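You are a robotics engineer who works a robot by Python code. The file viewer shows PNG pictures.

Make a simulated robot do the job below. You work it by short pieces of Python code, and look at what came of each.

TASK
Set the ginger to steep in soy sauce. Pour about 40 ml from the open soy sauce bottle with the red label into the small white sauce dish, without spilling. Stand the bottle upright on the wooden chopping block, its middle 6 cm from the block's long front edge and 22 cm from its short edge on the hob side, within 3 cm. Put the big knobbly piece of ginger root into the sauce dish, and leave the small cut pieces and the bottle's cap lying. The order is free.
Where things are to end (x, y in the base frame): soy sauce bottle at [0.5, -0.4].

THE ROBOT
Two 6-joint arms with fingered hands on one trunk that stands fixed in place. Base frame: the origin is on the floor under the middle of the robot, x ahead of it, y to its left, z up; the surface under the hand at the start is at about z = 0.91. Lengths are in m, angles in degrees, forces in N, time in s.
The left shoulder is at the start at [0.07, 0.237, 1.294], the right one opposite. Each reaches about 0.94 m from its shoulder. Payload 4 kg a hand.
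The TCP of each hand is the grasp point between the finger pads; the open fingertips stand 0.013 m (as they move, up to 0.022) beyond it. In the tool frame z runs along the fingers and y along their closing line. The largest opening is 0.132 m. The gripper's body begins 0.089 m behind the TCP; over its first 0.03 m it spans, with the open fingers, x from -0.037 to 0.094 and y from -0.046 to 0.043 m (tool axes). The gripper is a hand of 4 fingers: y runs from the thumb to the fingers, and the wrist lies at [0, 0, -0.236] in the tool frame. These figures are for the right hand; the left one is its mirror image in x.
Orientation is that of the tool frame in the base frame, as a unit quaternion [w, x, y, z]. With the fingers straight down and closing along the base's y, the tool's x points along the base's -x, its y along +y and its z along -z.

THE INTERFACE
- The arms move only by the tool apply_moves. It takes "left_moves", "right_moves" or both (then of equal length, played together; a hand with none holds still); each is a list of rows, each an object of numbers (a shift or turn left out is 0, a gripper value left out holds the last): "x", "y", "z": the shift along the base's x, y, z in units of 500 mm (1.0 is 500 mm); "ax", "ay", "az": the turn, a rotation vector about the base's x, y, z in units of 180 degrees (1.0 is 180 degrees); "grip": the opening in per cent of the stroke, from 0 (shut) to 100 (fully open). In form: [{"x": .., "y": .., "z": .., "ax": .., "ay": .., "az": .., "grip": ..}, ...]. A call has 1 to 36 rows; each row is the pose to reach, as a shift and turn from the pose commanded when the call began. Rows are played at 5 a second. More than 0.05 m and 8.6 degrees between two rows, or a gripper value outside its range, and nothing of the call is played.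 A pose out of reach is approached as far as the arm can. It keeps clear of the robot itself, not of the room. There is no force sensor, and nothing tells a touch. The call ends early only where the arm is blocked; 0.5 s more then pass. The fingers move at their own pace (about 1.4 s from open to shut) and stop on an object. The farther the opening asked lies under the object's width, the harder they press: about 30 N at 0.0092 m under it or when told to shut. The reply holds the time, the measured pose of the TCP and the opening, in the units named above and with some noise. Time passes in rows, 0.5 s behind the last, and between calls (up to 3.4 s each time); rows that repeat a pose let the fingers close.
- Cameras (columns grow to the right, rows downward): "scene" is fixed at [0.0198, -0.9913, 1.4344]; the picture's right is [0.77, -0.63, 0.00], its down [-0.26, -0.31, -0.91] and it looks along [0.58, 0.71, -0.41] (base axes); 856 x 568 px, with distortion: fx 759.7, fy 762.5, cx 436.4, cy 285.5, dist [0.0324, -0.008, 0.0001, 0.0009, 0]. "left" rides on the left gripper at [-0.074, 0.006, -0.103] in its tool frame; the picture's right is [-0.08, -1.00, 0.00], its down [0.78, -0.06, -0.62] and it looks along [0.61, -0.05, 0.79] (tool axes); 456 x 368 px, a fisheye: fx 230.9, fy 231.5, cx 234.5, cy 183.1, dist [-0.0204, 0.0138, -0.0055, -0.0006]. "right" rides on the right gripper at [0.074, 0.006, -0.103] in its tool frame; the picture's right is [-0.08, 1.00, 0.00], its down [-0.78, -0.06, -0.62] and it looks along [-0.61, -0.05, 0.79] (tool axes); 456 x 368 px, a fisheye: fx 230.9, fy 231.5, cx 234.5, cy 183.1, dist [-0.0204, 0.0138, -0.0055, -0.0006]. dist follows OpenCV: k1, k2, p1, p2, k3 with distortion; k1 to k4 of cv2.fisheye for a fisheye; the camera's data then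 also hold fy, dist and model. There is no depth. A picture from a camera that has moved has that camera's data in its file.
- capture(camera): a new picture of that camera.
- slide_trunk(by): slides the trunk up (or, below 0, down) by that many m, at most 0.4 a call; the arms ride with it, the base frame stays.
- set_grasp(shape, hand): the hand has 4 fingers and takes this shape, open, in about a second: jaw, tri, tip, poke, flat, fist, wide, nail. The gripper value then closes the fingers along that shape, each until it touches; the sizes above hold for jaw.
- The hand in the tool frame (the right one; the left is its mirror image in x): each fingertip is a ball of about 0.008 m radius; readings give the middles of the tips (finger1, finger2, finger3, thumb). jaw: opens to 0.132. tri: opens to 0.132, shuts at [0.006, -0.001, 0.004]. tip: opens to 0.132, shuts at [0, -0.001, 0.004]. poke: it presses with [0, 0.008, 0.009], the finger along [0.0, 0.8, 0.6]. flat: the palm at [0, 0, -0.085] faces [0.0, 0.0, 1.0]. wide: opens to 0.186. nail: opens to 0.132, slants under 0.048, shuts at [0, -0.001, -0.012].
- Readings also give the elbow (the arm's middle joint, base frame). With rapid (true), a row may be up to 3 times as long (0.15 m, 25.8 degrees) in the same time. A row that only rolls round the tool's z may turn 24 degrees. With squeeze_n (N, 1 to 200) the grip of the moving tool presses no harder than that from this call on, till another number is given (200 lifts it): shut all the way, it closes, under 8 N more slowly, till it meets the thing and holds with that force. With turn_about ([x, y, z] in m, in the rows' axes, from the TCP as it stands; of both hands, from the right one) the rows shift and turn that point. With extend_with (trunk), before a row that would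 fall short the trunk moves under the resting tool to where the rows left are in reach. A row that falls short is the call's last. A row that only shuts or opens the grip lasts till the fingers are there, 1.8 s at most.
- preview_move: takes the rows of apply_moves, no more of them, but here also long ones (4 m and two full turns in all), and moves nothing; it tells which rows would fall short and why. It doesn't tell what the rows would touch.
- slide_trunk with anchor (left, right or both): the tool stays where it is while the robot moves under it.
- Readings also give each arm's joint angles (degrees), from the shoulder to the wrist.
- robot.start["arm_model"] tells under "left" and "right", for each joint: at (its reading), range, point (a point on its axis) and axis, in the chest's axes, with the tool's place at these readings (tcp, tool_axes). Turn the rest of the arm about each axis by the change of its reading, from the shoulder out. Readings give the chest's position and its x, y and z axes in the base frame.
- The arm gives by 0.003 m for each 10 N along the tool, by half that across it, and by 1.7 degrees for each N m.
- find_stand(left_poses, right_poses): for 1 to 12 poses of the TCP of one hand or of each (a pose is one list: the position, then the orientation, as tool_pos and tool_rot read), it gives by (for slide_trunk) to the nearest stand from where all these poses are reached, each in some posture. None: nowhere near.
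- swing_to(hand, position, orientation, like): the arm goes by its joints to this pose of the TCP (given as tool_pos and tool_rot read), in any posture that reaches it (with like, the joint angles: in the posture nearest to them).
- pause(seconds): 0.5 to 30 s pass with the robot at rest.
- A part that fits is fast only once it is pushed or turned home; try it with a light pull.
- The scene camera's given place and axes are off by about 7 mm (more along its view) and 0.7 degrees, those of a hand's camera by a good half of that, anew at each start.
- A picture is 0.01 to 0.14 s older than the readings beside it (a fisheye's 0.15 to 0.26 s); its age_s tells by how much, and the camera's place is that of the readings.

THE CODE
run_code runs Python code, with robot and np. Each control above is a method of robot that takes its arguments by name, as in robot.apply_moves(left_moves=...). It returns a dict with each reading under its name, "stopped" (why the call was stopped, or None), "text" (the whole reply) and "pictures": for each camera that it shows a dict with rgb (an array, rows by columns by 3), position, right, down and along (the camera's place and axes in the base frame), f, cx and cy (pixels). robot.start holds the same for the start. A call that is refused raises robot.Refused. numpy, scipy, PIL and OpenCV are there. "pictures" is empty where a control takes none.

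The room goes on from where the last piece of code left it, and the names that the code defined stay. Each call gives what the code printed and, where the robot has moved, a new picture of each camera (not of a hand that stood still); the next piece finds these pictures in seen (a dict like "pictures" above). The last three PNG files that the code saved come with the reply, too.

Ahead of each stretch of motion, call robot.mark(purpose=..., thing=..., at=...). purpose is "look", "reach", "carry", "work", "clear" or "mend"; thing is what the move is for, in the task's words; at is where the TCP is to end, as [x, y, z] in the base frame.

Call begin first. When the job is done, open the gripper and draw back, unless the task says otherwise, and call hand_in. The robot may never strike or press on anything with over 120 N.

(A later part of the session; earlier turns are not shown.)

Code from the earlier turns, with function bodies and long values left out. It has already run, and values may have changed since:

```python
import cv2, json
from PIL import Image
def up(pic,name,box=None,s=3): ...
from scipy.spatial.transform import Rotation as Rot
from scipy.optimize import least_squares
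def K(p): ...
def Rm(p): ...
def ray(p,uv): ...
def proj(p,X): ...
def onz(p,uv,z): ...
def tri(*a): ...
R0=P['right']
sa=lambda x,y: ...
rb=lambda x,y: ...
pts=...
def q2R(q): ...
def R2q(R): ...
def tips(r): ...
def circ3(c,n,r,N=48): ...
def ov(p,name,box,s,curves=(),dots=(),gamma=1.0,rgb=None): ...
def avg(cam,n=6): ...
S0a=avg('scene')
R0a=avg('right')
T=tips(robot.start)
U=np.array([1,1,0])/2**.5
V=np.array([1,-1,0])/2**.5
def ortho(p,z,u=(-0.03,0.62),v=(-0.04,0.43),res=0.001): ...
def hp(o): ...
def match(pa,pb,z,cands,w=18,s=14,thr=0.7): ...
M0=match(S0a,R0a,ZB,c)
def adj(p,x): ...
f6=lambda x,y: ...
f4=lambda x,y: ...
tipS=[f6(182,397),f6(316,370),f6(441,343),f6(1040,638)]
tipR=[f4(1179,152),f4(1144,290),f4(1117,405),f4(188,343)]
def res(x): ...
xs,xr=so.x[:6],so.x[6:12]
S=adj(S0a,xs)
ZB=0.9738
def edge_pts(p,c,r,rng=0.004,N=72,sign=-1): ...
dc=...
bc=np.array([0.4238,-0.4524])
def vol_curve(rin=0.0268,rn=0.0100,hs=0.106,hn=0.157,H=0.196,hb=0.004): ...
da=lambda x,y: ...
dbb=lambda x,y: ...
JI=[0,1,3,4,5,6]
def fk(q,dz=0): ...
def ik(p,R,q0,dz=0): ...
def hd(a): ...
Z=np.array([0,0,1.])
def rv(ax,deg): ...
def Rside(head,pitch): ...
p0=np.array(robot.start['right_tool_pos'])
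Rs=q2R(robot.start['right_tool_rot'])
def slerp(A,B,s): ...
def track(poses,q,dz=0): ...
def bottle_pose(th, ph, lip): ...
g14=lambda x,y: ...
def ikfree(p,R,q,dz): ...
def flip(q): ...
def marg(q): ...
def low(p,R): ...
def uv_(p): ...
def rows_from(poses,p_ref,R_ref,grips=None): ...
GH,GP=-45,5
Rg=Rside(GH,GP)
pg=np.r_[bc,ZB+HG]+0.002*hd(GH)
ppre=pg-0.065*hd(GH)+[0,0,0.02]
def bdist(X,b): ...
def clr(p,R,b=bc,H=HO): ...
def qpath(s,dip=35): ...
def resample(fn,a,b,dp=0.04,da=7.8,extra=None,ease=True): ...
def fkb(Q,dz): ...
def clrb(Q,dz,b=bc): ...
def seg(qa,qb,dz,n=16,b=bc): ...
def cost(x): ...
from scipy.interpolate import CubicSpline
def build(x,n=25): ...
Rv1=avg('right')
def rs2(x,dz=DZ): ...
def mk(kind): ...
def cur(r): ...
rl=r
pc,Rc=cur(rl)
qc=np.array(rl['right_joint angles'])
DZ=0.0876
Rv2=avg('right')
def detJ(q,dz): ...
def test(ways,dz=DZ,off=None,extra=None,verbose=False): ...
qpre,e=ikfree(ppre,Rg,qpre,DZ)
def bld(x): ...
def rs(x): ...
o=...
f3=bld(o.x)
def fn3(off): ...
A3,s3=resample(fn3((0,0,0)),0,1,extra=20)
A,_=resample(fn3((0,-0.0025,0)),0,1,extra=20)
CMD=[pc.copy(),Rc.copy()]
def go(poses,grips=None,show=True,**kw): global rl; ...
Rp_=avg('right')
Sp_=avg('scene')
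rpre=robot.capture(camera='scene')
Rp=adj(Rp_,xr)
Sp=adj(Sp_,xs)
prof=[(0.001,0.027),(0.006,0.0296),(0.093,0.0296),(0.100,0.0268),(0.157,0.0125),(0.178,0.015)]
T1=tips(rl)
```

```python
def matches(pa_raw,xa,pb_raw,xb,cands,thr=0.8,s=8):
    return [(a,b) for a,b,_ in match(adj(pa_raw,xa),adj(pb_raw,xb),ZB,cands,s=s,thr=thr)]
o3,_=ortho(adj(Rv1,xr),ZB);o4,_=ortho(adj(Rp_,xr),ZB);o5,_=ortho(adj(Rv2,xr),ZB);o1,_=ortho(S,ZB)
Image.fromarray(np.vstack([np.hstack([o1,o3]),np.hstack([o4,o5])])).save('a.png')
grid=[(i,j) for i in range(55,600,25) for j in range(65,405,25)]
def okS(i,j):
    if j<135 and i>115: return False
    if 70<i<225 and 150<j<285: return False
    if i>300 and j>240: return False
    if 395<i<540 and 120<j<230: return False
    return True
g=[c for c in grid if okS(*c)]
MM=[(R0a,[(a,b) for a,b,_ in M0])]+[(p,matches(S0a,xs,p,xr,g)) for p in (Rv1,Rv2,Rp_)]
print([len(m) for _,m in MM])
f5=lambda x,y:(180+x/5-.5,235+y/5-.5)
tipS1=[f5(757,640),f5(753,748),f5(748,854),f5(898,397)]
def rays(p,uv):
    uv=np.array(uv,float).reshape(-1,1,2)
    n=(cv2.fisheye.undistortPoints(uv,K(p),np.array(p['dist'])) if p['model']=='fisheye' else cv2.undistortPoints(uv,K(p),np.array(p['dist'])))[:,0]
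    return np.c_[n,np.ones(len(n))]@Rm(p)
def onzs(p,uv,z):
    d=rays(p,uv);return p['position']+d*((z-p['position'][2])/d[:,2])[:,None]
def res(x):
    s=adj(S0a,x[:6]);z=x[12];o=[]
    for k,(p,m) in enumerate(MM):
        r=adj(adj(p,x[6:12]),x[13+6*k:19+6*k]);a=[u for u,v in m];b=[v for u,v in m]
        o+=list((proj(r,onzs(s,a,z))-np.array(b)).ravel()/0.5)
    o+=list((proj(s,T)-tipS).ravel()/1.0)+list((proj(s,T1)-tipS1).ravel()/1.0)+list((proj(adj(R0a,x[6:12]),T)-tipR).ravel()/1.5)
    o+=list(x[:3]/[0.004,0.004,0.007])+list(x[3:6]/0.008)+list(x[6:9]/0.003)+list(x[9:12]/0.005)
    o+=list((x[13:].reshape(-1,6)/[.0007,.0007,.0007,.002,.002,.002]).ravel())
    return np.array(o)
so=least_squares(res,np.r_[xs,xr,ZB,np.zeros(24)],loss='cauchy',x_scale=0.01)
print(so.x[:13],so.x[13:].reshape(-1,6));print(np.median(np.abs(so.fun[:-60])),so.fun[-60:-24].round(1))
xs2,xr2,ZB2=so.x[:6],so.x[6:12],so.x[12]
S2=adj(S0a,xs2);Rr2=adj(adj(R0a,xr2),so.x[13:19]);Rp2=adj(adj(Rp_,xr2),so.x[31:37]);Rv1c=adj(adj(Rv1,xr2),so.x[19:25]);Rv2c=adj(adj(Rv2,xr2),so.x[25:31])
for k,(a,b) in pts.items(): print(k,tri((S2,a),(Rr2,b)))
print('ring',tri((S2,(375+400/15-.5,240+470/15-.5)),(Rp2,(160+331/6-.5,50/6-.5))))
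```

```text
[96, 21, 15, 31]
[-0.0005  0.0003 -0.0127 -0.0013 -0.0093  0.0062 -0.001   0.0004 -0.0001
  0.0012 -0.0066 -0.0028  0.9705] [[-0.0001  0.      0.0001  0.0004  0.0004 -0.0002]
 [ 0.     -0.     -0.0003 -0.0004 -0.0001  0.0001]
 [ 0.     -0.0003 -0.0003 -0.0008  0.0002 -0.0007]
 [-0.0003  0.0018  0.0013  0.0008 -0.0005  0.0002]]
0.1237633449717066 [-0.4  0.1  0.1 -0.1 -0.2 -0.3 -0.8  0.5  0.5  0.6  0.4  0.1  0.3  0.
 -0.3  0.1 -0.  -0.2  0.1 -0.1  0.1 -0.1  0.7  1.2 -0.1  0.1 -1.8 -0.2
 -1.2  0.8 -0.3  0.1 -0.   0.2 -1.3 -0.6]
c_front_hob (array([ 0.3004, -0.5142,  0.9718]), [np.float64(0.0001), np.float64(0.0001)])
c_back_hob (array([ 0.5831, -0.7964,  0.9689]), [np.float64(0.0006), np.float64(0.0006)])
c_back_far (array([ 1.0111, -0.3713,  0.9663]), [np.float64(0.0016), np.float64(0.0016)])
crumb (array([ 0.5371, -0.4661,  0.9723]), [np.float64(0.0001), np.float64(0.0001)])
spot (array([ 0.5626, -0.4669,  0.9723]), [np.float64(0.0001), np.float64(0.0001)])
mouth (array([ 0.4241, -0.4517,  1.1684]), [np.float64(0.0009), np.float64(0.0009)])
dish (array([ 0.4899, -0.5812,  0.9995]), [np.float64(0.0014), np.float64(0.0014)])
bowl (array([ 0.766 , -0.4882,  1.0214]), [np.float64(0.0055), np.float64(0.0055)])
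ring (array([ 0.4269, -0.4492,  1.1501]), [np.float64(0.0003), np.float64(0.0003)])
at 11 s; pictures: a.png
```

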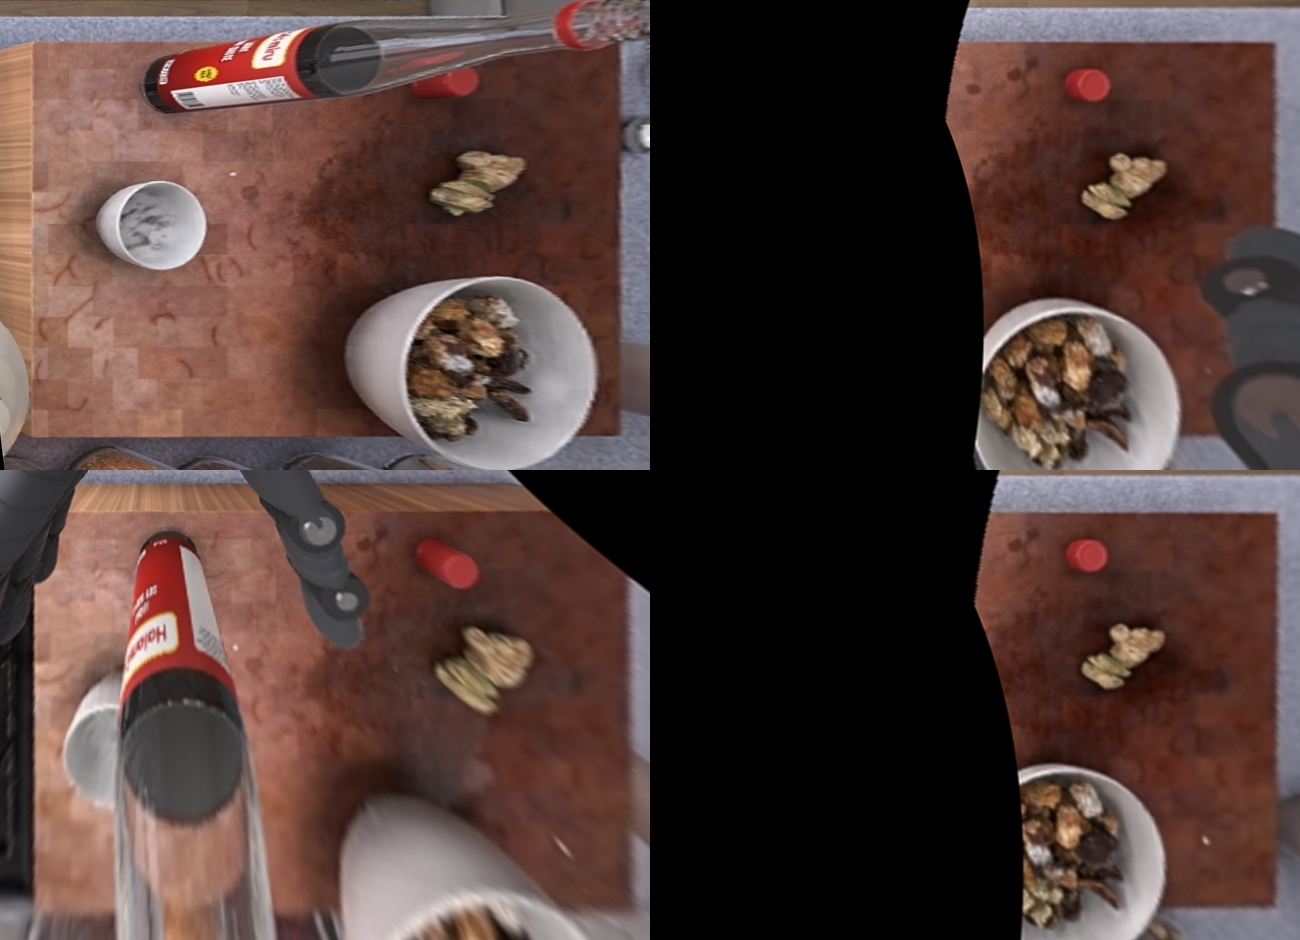

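```python
xs,xr,ZB=xs2,xr2,float(ZB2);S=S2;Rr=Rr2
bc=np.array([0.4263,-0.4500])
dc=np.array([0.490,-0.5812,1.0]);dr=0.0418
for it in range(3):
    E=[(p,edge_pts(p,dc,dr,rng=0.003,sign=-1)) for p in (S,Rr)]
    E[0]=(S,[uv for uv in E[0][1] if uv[1]<440])
    f=lambda x:np.concatenate([np.linalg.norm(onzs(p,e,x[2])[:,:2]-x[:2],axis=1)-x[3] for p,e in E])/0.0005
    o=least_squares(f,np.r_[dc,dr],loss='soft_l1');dc,dr=o.x[:3],o.x[3]
print('dish outer rim',dc,dr,np.std(o.fun))
prof=[(0.001,0.027),(0.006,0.0298),(0.0945,0.0298),(0.1015,0.027),(0.159,0.0125),(0.1797,0.0152),(0.1985,0.0125)]
ov(Rp2,'a.png',(160,0,320,240),5,[circ3([*bc,ZB+h],[0,0,1],r) for h,r in prof]+[circ3(dc,[0,0,1],dr)],[],0.8)
ov(S,'b.png',(360,240,590,490),5.5,[circ3([*bc,ZB+h],[0,0,1],r) for h,r in prof]+[circ3(dc,[0,0,1],dr)],[],0.8)
for a,b in [((505,415),(350,578)),((730,455),(280,630)),((795,565),(200,604)),((640,497),(268,586)),((390,420),(375,535)),((770,395),(285,665)),((545,345),(368,615))]:
    X,e=tri((S,da(*a)),(Rr,dbb(*b)));print(np.linalg.norm(X[:2]-dc[:2]).round(4),(X[2]-ZB).round(4),e)
```

```text
dish outer rim [ 0.4911 -0.5812  1.0004] 0.04256716968491311 1.1699141977119685
0.0205 0.0091 [np.float64(0.0003), np.float64(0.0003)]
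0.0253 0.0077 [np.float64(0.0009), np.float64(0.0009)]
0.0243 0.009 [np.float64(0.0005), np.float64(0.0005)]
0.0118 0.0098 [np.float64(0.0001), np.float64(0.0001)]
0.0233 0.0095 [np.float64(0.0005), np.float64(0.0005)]
0.0322 0.0117 [np.float64(0.0005), np.float64(0.0005)]
0.0288 0.0117 [np.float64(0.0006), np.float64(0.0006)]
at 11 s; pictures: a.png, b.png
```

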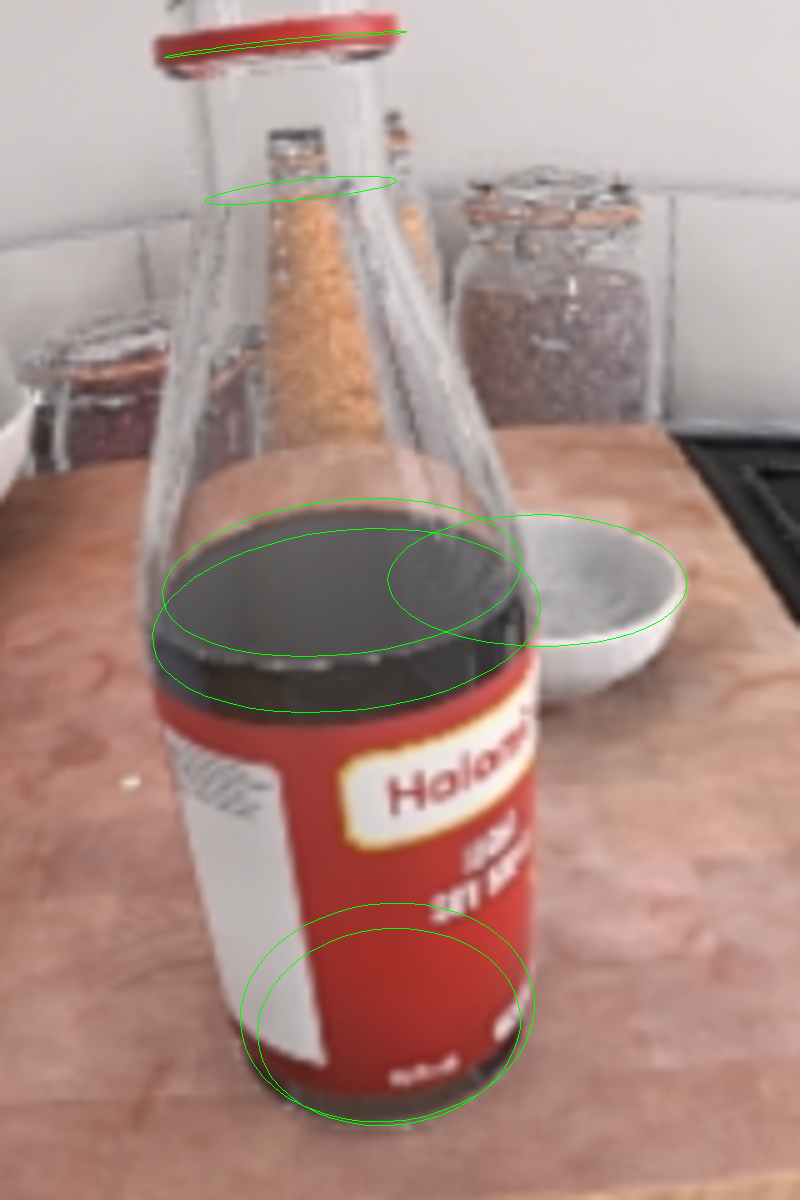

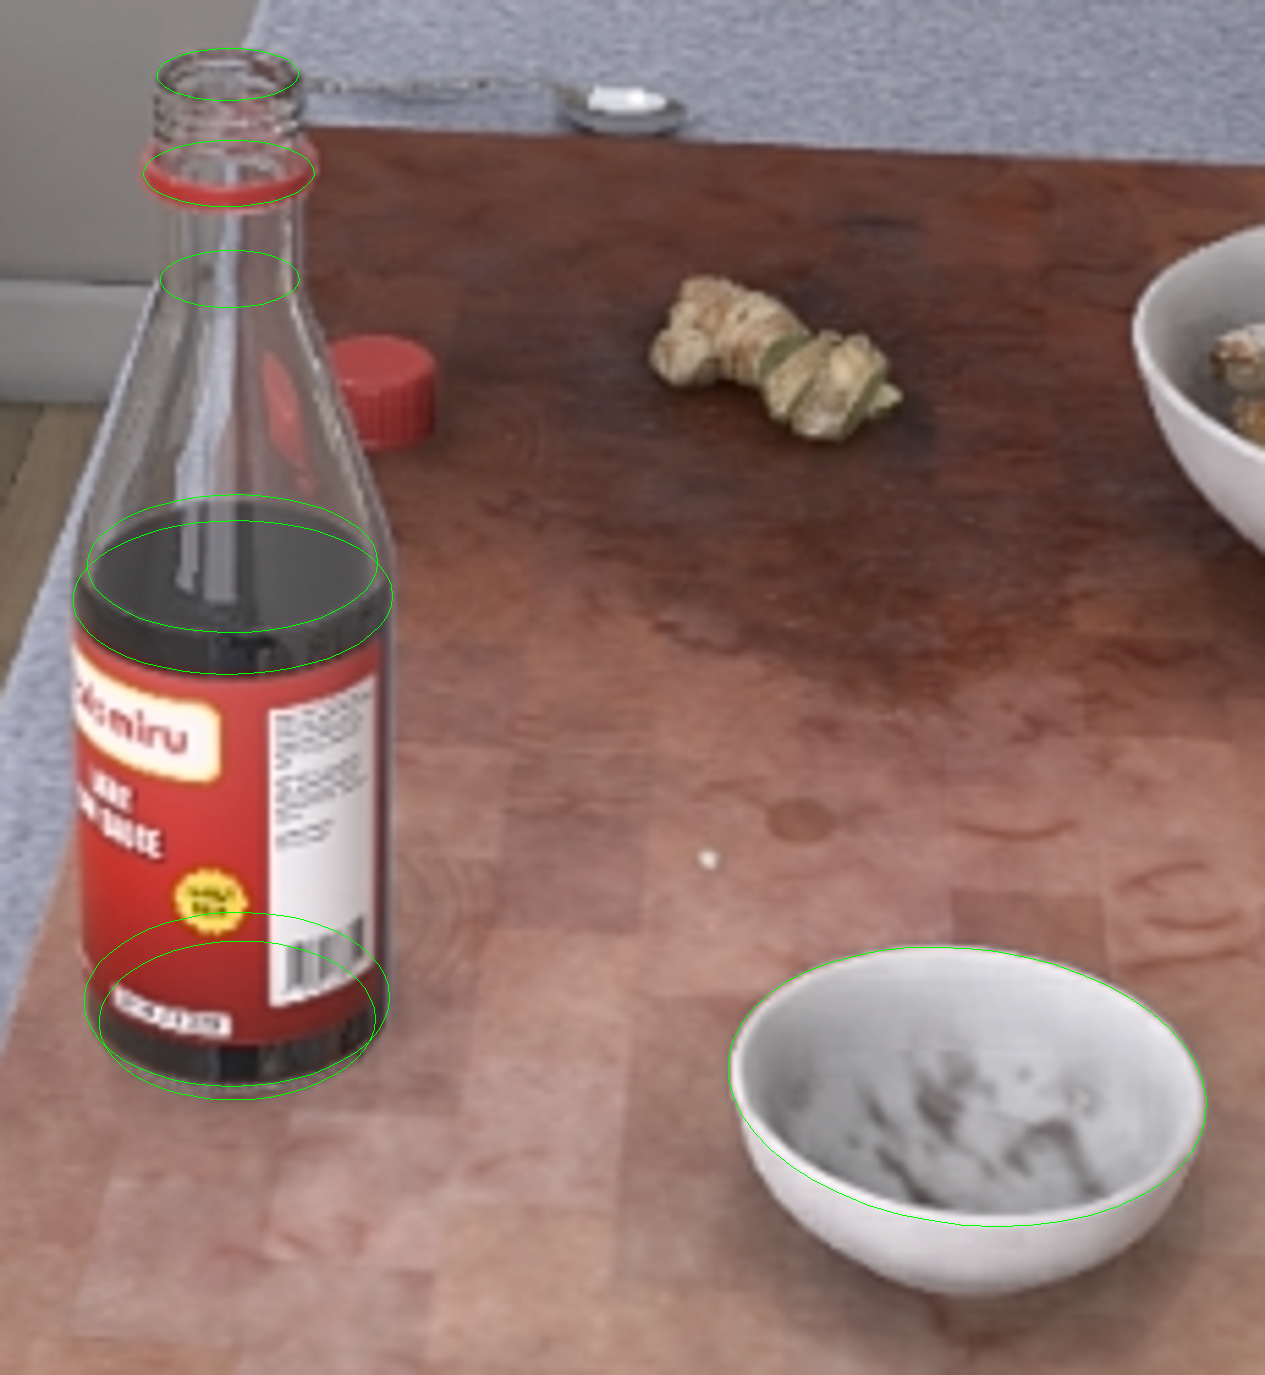

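```python
bc=np.array([0.4266,-0.4497]);HB=0.198;HG=0.070
CMD[0],CMD[1]=cur(rl)
pg=np.r_[bc,ZB+HG]+0.002*hd(GH)-0.0007*U
pa=CMD[0].copy();Ra=CMD[1].copy()
ss=[0.15,0.42,0.7,0.9,1.0,1.0,1.0]
poses=[(pa+(pg-pa)*np.array([s,s,min(1,1.25*s)]),slerp(Ra,Rg,s)) for s in ss]
robot.mark(purpose='reach',thing='soy sauce bottle',at=[float(v) for v in pg])
r=go(poses,[100,92,82,72,62,52,0])
print(r['right_fingertips'])
```

```text
t 15.7 stopped None pos [ 0.4259 -0.4508  1.0396] err [-0.0016  0.0008 -0.0009] [ 0.49  0.07 -0.23] grip 0.0515 q [-30.8, 14.8, 0.0, 125.6, 112.0, 54.5, -8.3] chest z 1.3844
[[0.0224, 0.0291, 0.0045], [-0.0005, 0.0303, 0.0051], [-0.0226, 0.0303, 0.0052], [-0.0009, -0.0388, 0.0034]]
at 16 s; pictures: scene, right
```

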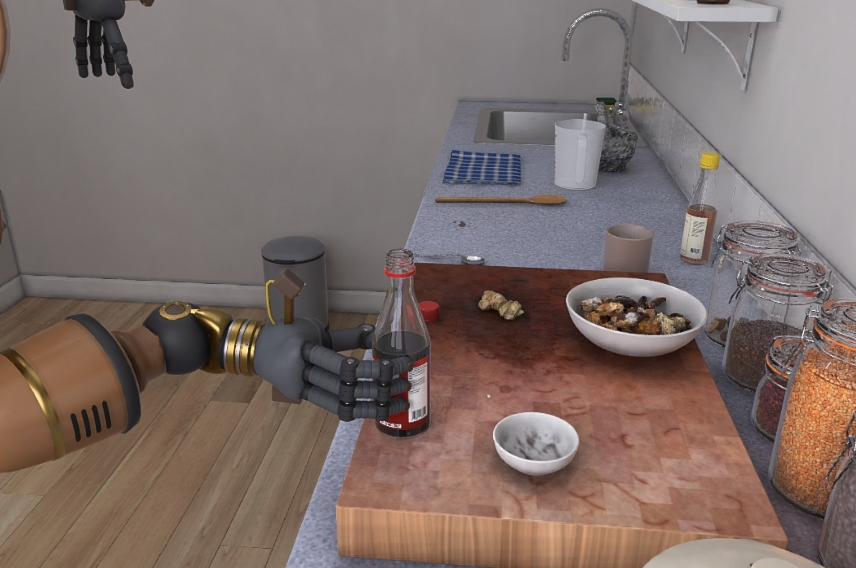

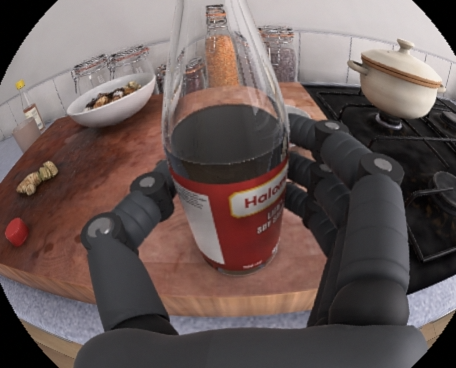

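```python
Rg_=avg('right');Sg_=avg('scene');Rgc=adj(Rg_,xr);Sgc=adj(Sg_,xs)
def tool_from_cam(p):
    # tool pose from the nominal camera data of a right-hand picture
    Rt=Rm(p).T@RCT.T; return p['position']-Rt@PCT,Rt
# nominal mount from first picture
RCT=Rs.T@Rm(R0).T; PCT=Rs.T@(R0['position']-p0)
print(RCT,PCT)
cam_r=np.array([-0.0762,0.9971,0.0]);print(tool_from_cam(Rg_)[0],cur(rl)[0])
def bcurves(b0,a,prof): return [circ3(b0+h*a,a,r) for h,r in prof]
prof=[(0.001,0.027),(0.006,0.0298),(0.0935,0.0298),(0.1005,0.027),(0.159,0.0125),(0.1797,0.0152),(0.198,0.0125)]
b0=np.r_[bc,ZB]
ov(Rgc,'a.png',(130,0,340,290),4.5,bcurves(b0,Z,prof),tips(rl),0.8)
ov(Sgc,'b.png',(320,240,450,445),6,bcurves(b0,Z,prof),tips(rl),0.8)
```

```text
[[-0.0762 -0.7843 -0.6158]
 [ 0.9971 -0.058  -0.0498]
 [ 0.0033 -0.6177  0.7865]] [ 0.0736  0.0053 -0.1023]
[ 0.4268 -0.4508  1.0406] [ 0.4259 -0.4508  1.0396]
at 16 s; pictures: a.png, b.png
```

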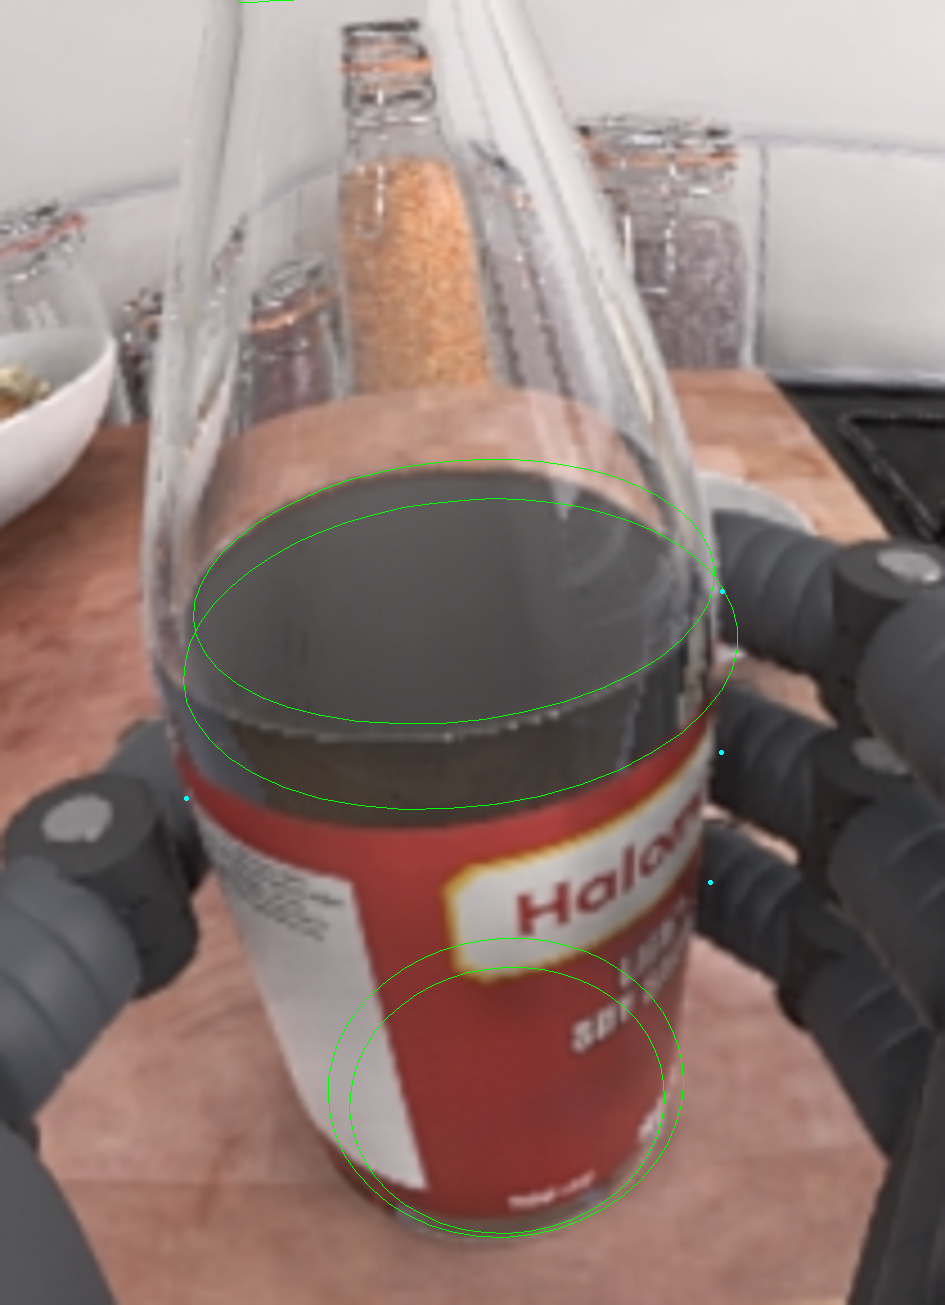

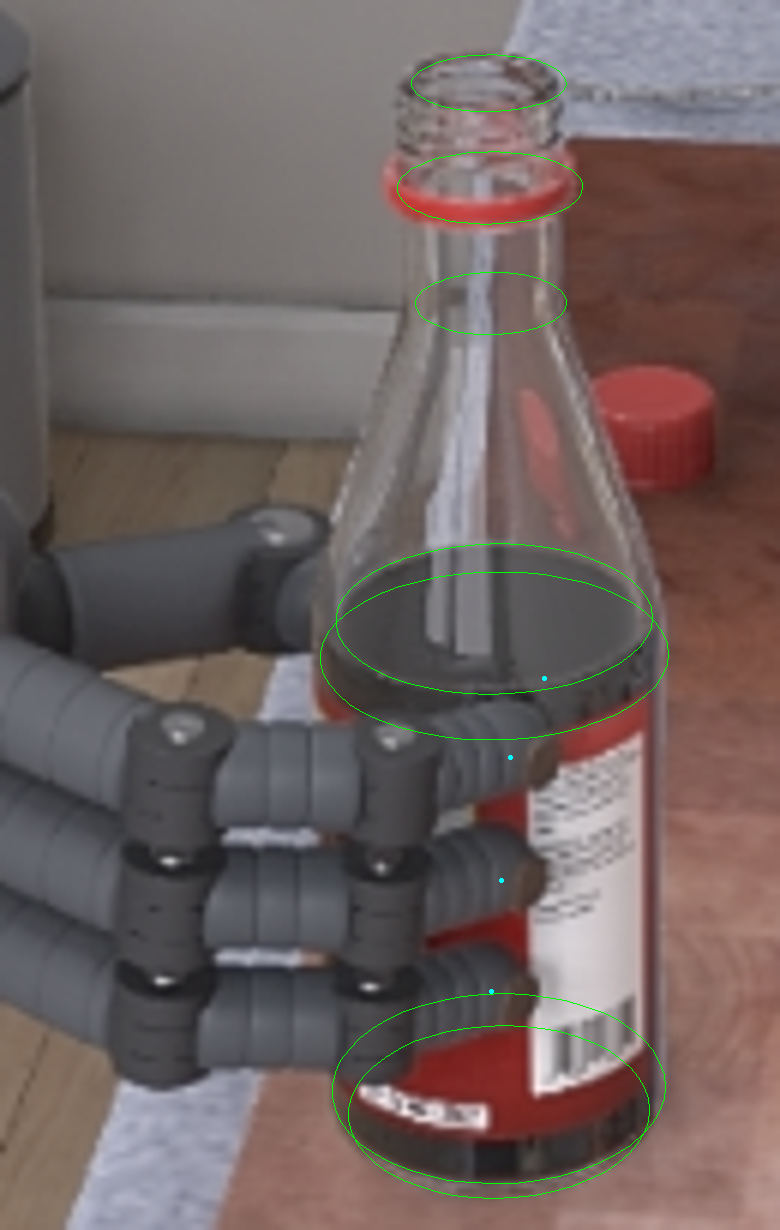

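```python
pt_,Rt_=cur(rl);pt2,Rt2=tool_from_cam(Rg_);pG=(pt_+pt2)/2;RG=slerp(Rt_,Rt2,0.5)
for a,b in (((320+181/6-.5,240+728/6-.5),(383,165)),((320+393/6-.5,240+737/6-.5),(130+908/4.5-.5,567/4.5-.5)),((320+277/6-.5,240+523/6-.5),(98,226))):
    X,e=tri((Sgc,a),(Rgc,b));print(RG.T@(X-pG),e)
bw=np.r_[0.4268,-0.4495,ZB+0.0003];aw=Z*0.198-0.0015*V+0.0028*U;aw/=np.linalg.norm(aw)
bT=RG.T@(bw-pG);aT=RG.T@aw;print('base,axis in tool',bT,aT)
ov(Rgc,'a.png',(130,0,340,290),4,bcurves(bw,aw,prof),[],0.8)
```

```text
[ 0.0331  0.0525 -0.0465] [np.float64(0.0005), np.float64(0.0005)]
[ 0.0323  0.0446 -0.0133] [np.float64(0.0005), np.float64(0.0005)]
[ 0.0143 -0.0553 -0.0499] [np.float64(0.0007), np.float64(0.0007)]
base,axis in tool [-0.0691 -0.0009  0.0058] [ 0.9948 -0.0199 -0.1003]
at 16 s; pictures: a.png
```

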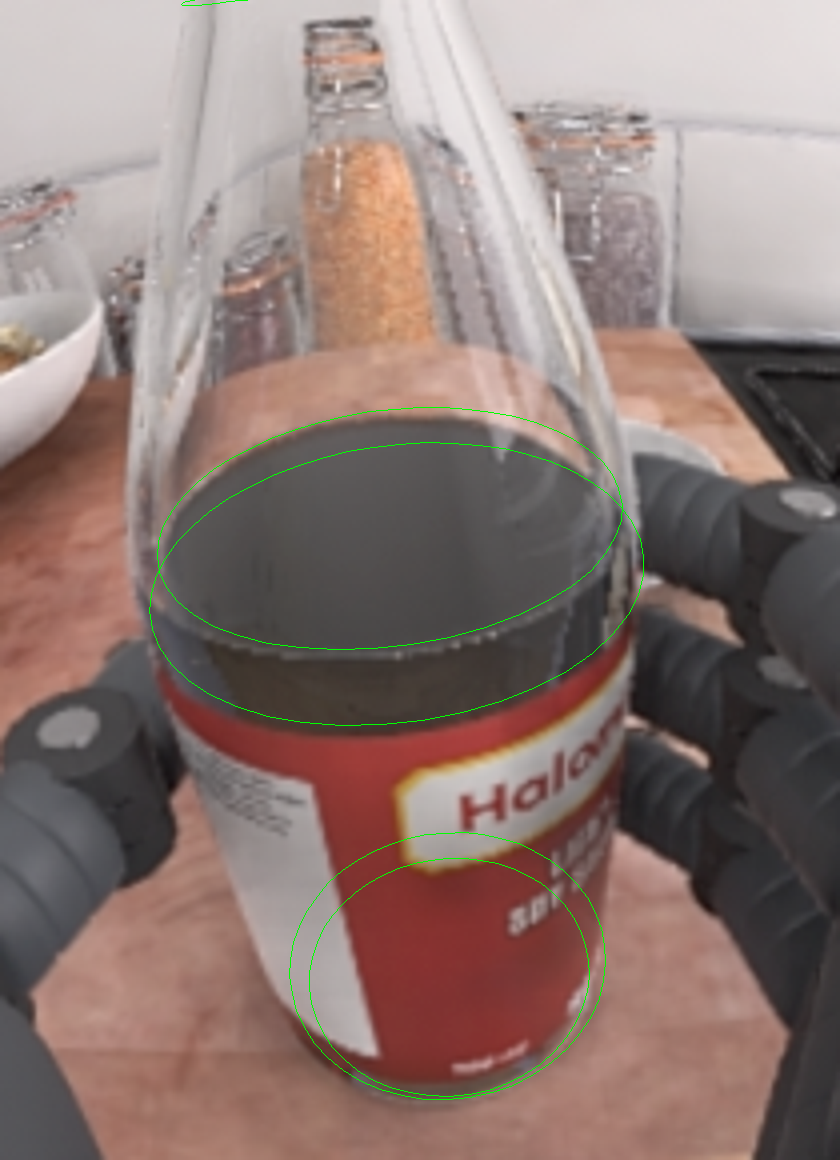

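```python
HS=[([x,0.031,0.005],0.009) for x in(-.024,.024)]+[([x,0.045,-0.013],0.011) for x in(-.031,.031)]+[([x,0.0525,-0.0465],0.012) for x in(-.031,.031)]+[([0,-0.039,0.004],0.009),([0,-0.05,-0.018],0.013),([0,-0.056,-0.05],0.014),([0,0,-0.11],0.05),([-0.035,0.03,-0.1],0.015),([0,0,-0.236],0.05),([0.075,0,-0.105],0.025)]
def Rup(H):
    zt=np.array([0,0,1.]);e=zt-aT*(aT@zt);e/=np.linalg.norm(e)
    return np.c_[hd(H),np.cross(Z,hd(H)),Z]@np.c_[e,np.cross(aT,e),aT].T
PH,HH=-130,-59
def Rtilt(th,H=None,ph=None): return rv(np.cross(Z,hd(PH if ph is None else ph)),th)@Rup(HH if H is None else H)
def lipT(th):
    R=Rtilt(th);n=rv(np.cross(Z,hd(PH)),th)@hd(PH);return bT+HB*aT+0.0115*R.T@n
def pour_pose(th,lip):
    R=Rtilt(th);return np.array(lip)-R@lipT(th),R
def lowb(p,R):
    a=R@aT;return (p+R@bT)[2]+0.003*a[2]-0.0298*np.sqrt(max(0,1-a[2]**2))-ZB
LIPXY=dc[:2]-0.013*hd(PH)[:2]
def lipz(th,c=0.012):
    p,R=pour_pose(th,np.r_[LIPXY,1.0]);return 1.0+c-min(low(p,R),lowb(p,R))
for th in (70,72,76,78,80,82,84,86): 
    p,R=pour_pose(th,np.r_[LIPXY,lipz(th)]);print(th,round(lipz(th),4),p.round(3),round(low(p,R),3),round(lowb(p,R),3),ikfree(p,R,[-10,25,0,115,150,55,55],0.09)[0].round())
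pe,Re=pour_pose(72,np.r_[LIPXY,lipz(72,0.016)])
sm=lambda s:np.clip(s,0,1)**2*(3-2*np.clip(s,0,1))
pa,Ra=CMD[0].copy(),CMD[1].copy()
dR0=Ra@Rup(GH).T
def carry(s):
    t=sm((s-0.1)/0.9);m=sm((s-0.06)/0.8)
    R=rv(np.cross(Z,hd(PH)),72*t)@slerp(dR0,np.eye(3),m)@Rup(GH+(HH-GH)*m)
    p=pa+(pe-pa)*m+Z*0.03*sm(s/0.22)*(1-sm((s-0.5)/0.5));return p,R
C1=[carry(s) for s in np.linspace(0,1,21)[1:]]
q=np.array(rl['right_joint angles'])
for p,R in C1:
    q,e=ikfree(p,R,q,0.09);print(p.round(3),round(np.degrees(np.arccos((R@aT)[2])),1),round(low(p,R),3),round(lowb(p,R),3),(p+R@(bT+HB*aT)).round(3),q.round()[JI])
print(robot.preview_move(right_moves=rows_from(C1+[pour_pose(th,np.r_[LIPXY,1.046]) for th in (78,83,88)],*CMD))['text'].split('\n')[0])
```

```text
70 1.0739 [ 0.579 -0.476  1.038] 0.012 0.02 [ -4.  21.   0. 113. 147.  61.  38.]
72 1.069 [ 0.58  -0.476  1.038] 0.012 0.021 [ -4.  21.   0. 113. 148.  60.  40.]
76 1.0588 [ 0.581 -0.474  1.036] 0.012 0.023 [ -5.  22.   0. 113. 149.  59.  44.]
78 1.0536 [ 0.582 -0.474  1.036] 0.012 0.025 [ -5.  23.   0. 113. 149.  58.  46.]
80 1.0483 [ 0.582 -0.473  1.035] 0.012 0.026 [ -6.  23.   0. 113. 150.  57.  49.]
82 1.043 [ 0.582 -0.473  1.034] 0.012 0.027 [ -6.  23.   0. 113. 150.  57.  51.]
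84 1.0376 [ 0.583 -0.473  1.033] 0.012 0.029 [ -6.  24.   0. 113. 151.  56.  53.]
86 1.0322 [ 0.583 -0.473  1.032] 0.012 0.03 [ -7.  24.   0. 113. 151.  55.  55.]
[ 0.428 -0.452  1.044] 1.4 0.033 0.007 [ 0.429 -0.446  1.173] [-31.  15. 126. 112.  55.  -9.]
[ 0.429 -0.452  1.053] 1.4 0.042 0.016 [ 0.43  -0.446  1.182] [-31.  16. 127. 114.  55. -10.]
[ 0.433 -0.452  1.063] 0.8 0.052 0.026 [ 0.433 -0.448  1.192] [-30.  16. 128. 115.  57. -12.]
[ 0.44  -0.454  1.07 ] 1.5 0.057 0.032 [ 0.438 -0.453  1.199] [-28.  16. 129. 117.  58. -12.]
[ 0.449 -0.455  1.071] 4.3 0.055 0.032 [ 0.443 -0.459  1.199] [-26.  16. 128. 118.  58. -11.]
[ 0.46  -0.457  1.071] 8.2 0.053 0.031 [ 0.449 -0.468  1.198] [-23.  15. 127. 119.  59.  -9.]
[ 0.473 -0.459  1.071] 12.7 0.05 0.03 [ 0.455 -0.478  1.197] [-21.  15. 125. 121.  60.  -7.]
[ 0.487 -0.461  1.071] 17.9 0.048 0.029 [ 0.462 -0.488  1.194] [-18.  15. 124. 123.  61.  -4.]
[ 0.501 -0.463  1.071] 23.6 0.046 0.029 [ 0.468 -0.5    1.19 ] [-15.  15. 123. 126.  62.  -0.]
[ 0.515 -0.465  1.071] 29.5 0.044 0.03 [ 0.475 -0.512  1.184] [-12.  15. 121. 129.  63.   3.]
[ 0.529 -0.468  1.07 ] 35.6 0.041 0.03 [ 0.481 -0.523  1.177] [ -9.  15. 120. 132.  64.   7.]
[ 0.542 -0.47   1.068] 41.7 0.039 0.03 [ 0.488 -0.533  1.166] [ -7.  16. 118. 135.  65.  12.]
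[ 0.554 -0.471  1.065] 47.6 0.035 0.03 [ 0.494 -0.543  1.154] [ -5.  17. 117. 138.  65.  16.]
[ 0.564 -0.473  1.061] 53.2 0.031 0.029 [ 0.499 -0.551  1.14 ] [ -4.  18. 116. 141.  65.  21.]
[ 0.572 -0.474  1.057] 58.4 0.028 0.028 [ 0.502 -0.557  1.126] [ -3.  19. 114. 143.  65.  26.]
[ 0.578 -0.475  1.052] 62.9 0.024 0.027 [ 0.505 -0.562  1.113] [ -3.  20. 114. 145.  64.  30.]
[ 0.58  -0.476  1.048] 66.7 0.021 0.026 [ 0.504 -0.565  1.101] [ -3.  20. 113. 147.  63.  34.]
[ 0.58  -0.476  1.045] 69.5 0.018 0.026 [ 0.503 -0.567  1.092] [ -4.  21. 113. 148.  62.  37.]
[ 0.58  -0.476  1.043] 71.4 0.017 0.025 [ 0.502 -0.568  1.086] [ -4.  22. 113. 148.  61.  39.]
[ 0.58  -0.476  1.042] 72.0 0.016 0.025 [ 0.502 -0.569  1.084] [ -4.  22. 113. 148.  61.  40.]
every row is in reach
at 16 s; pictures: scene
```

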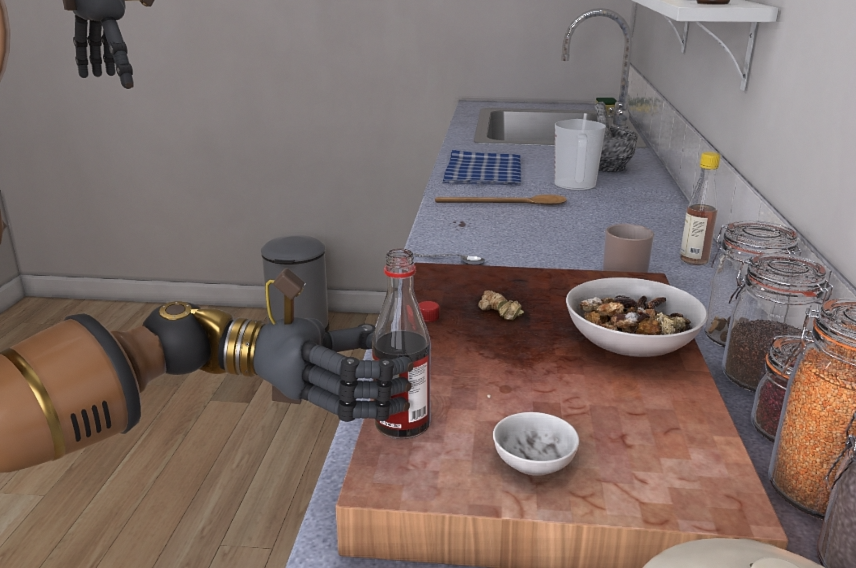

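```python
robot.mark(purpose='carry',thing='soy sauce bottle to the sauce dish',at=[float(v) for v in pe])
r=go(C1);print(r['right_fingertips'])
def state(n=5):
    a=avg('right',n);s=avg('scene',n);p,R=tool_from_cam(a);return adj(a,xr),adj(s,xs),p,R
Ra_,Sa_,pM,RM=state()
print(pM,np.degrees(np.arccos((RM@aT)[2])),np.degrees(np.arccos((cur(rl)[1]@aT)[2])))
ov(Ra_,'a.png',(130,0,340,290),4,bcurves(pM+RM@bT,RM@aT,prof),[],0.8)
ov(Sa_,'b.png',(440,260,640,490),6,bcurves(pM+RM@bT,RM@aT,prof),[dc],0.8)
```

```text
t 20.8 stopped None pos [ 0.5797 -0.4728  1.0412] err [-0.0005  0.0028 -0.0006] [0.17 0.75 0.16] grip 0.0513 q [-4.1, 21.9, 0.0, 113.3, 149.0, 61.3, 39.1] chest z 1.3844
[[0.0224, 0.0291, 0.0045], [-0.0005, 0.0303, 0.0051], [-0.0234, 0.0305, 0.0051], [-0.0009, -0.0388, 0.0034]]
[ 0.5789 -0.4735  1.0419] 71.76030586157978 71.65603376450888
at 21 s; pictures: scene, right, a.png, b.png
```

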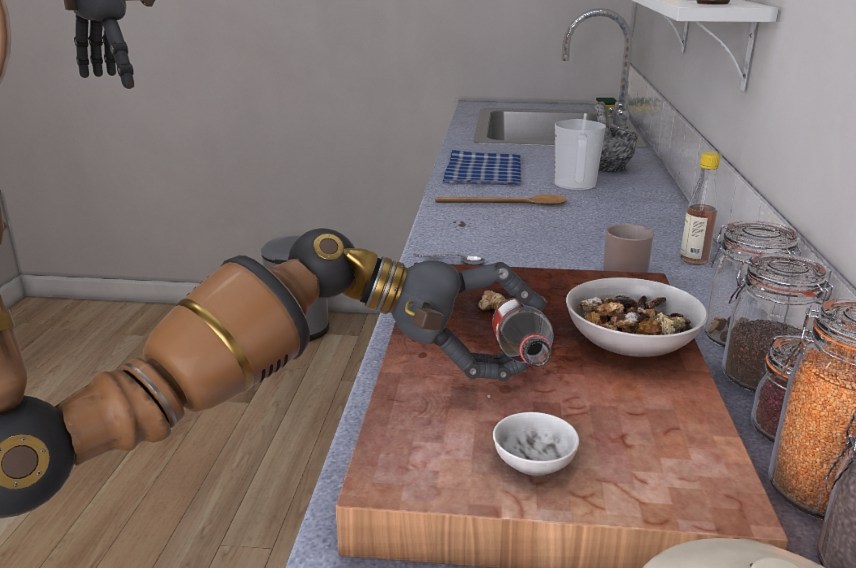

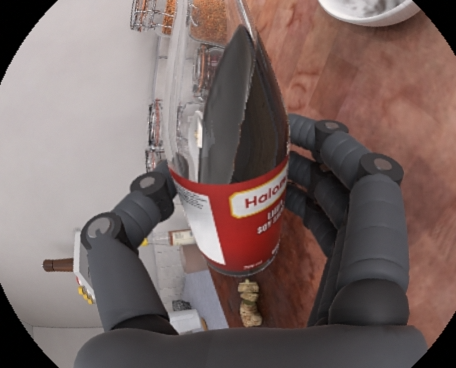

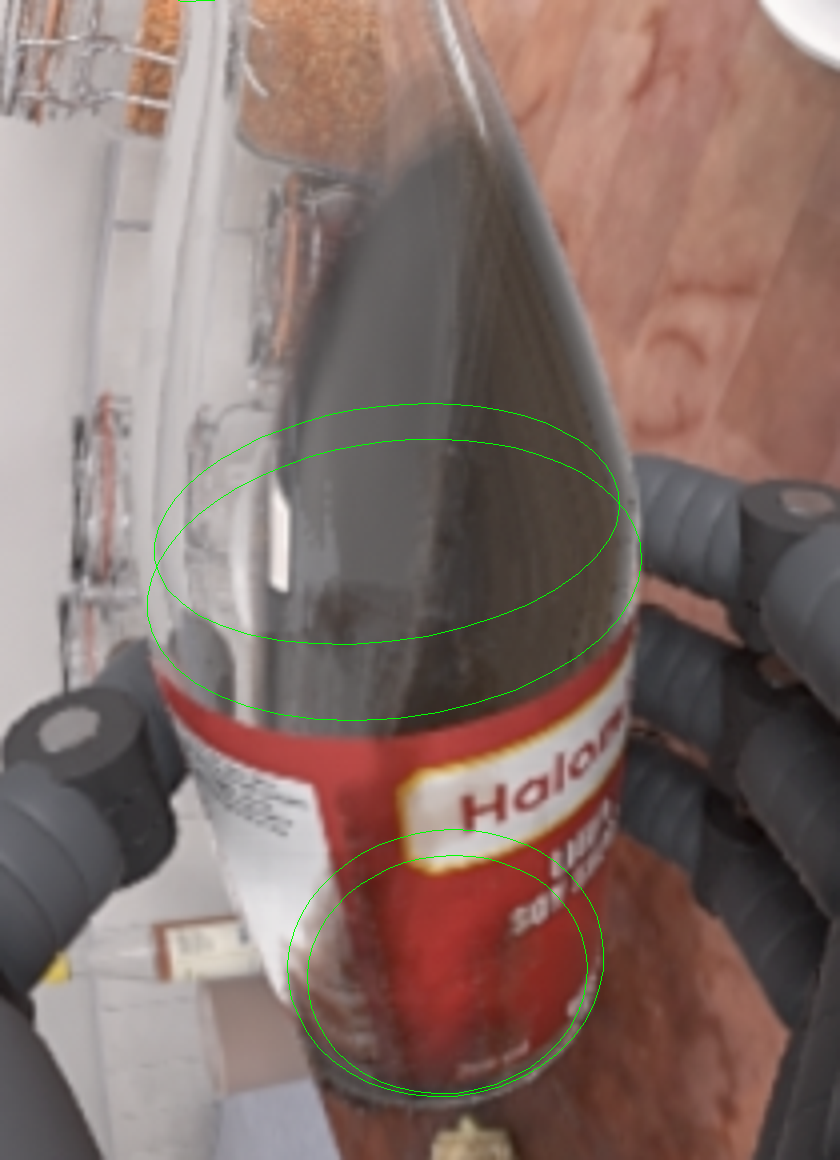

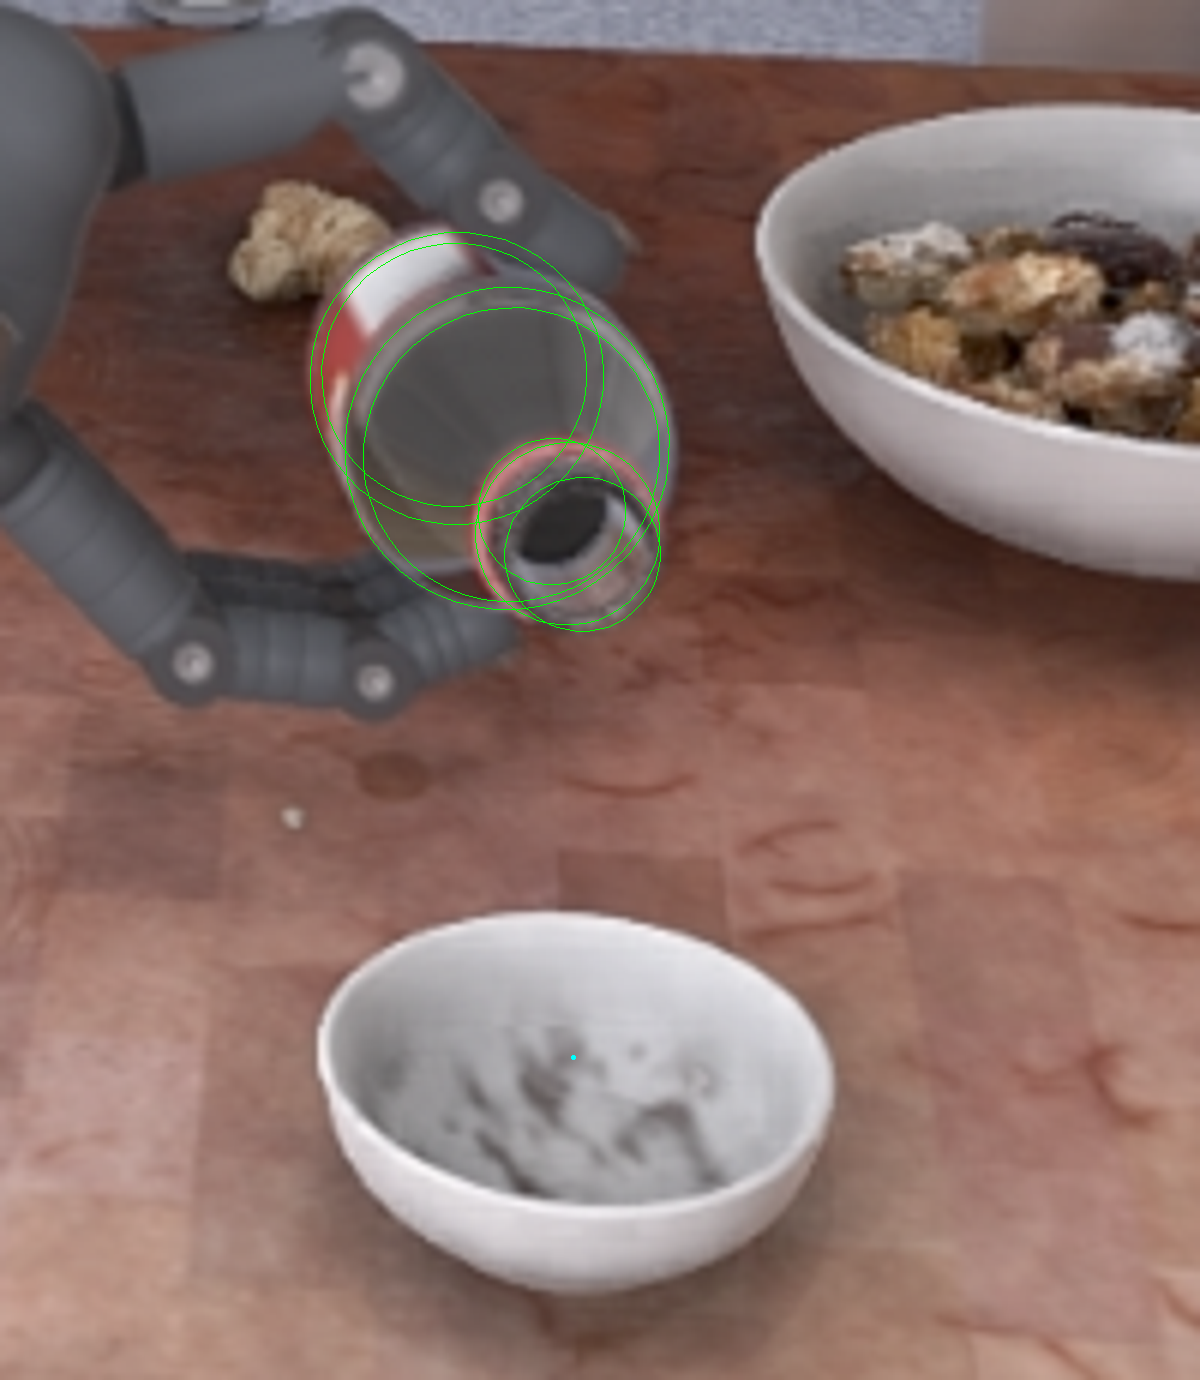

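```python
pr,Rr_=cur(rl);CMD[0],CMD[1]=(pM+pr)/2,slerp(RM,Rr_,0.5)
def pp(th): return pour_pose(th,np.r_[LIPXY,lipz(th,0.013)])
robot.mark(purpose='work',thing='pour soy sauce into the sauce dish',at=[float(v) for v in pp(84)[0]])
r=go([pp(t) for t in (72.8,74.5,76.3,77.9,79.2,80.1,80.7,81.0)])
def look(tag='a'):
    a=robot.capture(camera='right');s=robot.capture(camera='scene');t=s.get('time')
    a=a['pictures']['right'];s=s['pictures']['scene'];p,R=tool_from_cam(a)
    print('t',t,'tilt',np.degrees(np.arccos((R@aT)[2])).round(2),np.degrees(np.arccos((cur(rl)[1]@aT)[2])).round(2),'lip-dc',(p+R@lipT(82)-dc).round(4))
    ov(adj(s,xs),tag+'.png',(470,320,610,490),7,[],[],0.9);return adj(a,xr),adj(s,xs)
a1,s1=look()
```

```text
t 23.3 stopped None pos [ 0.585  -0.4744  1.0365] err [ 0.0027 -0.0014  0.001 ] [ 0.02 -0.19 -0.2 ] grip 0.0513 q [-5.4, 23.6, 0.0, 112.3, 150.1, 57.0, 50.1] chest z 1.3844
t None tilt 81.3 81.14 lip-dc [0.0093 0.0087 0.0451]
at 23 s; pictures: scene, right, a.png
```

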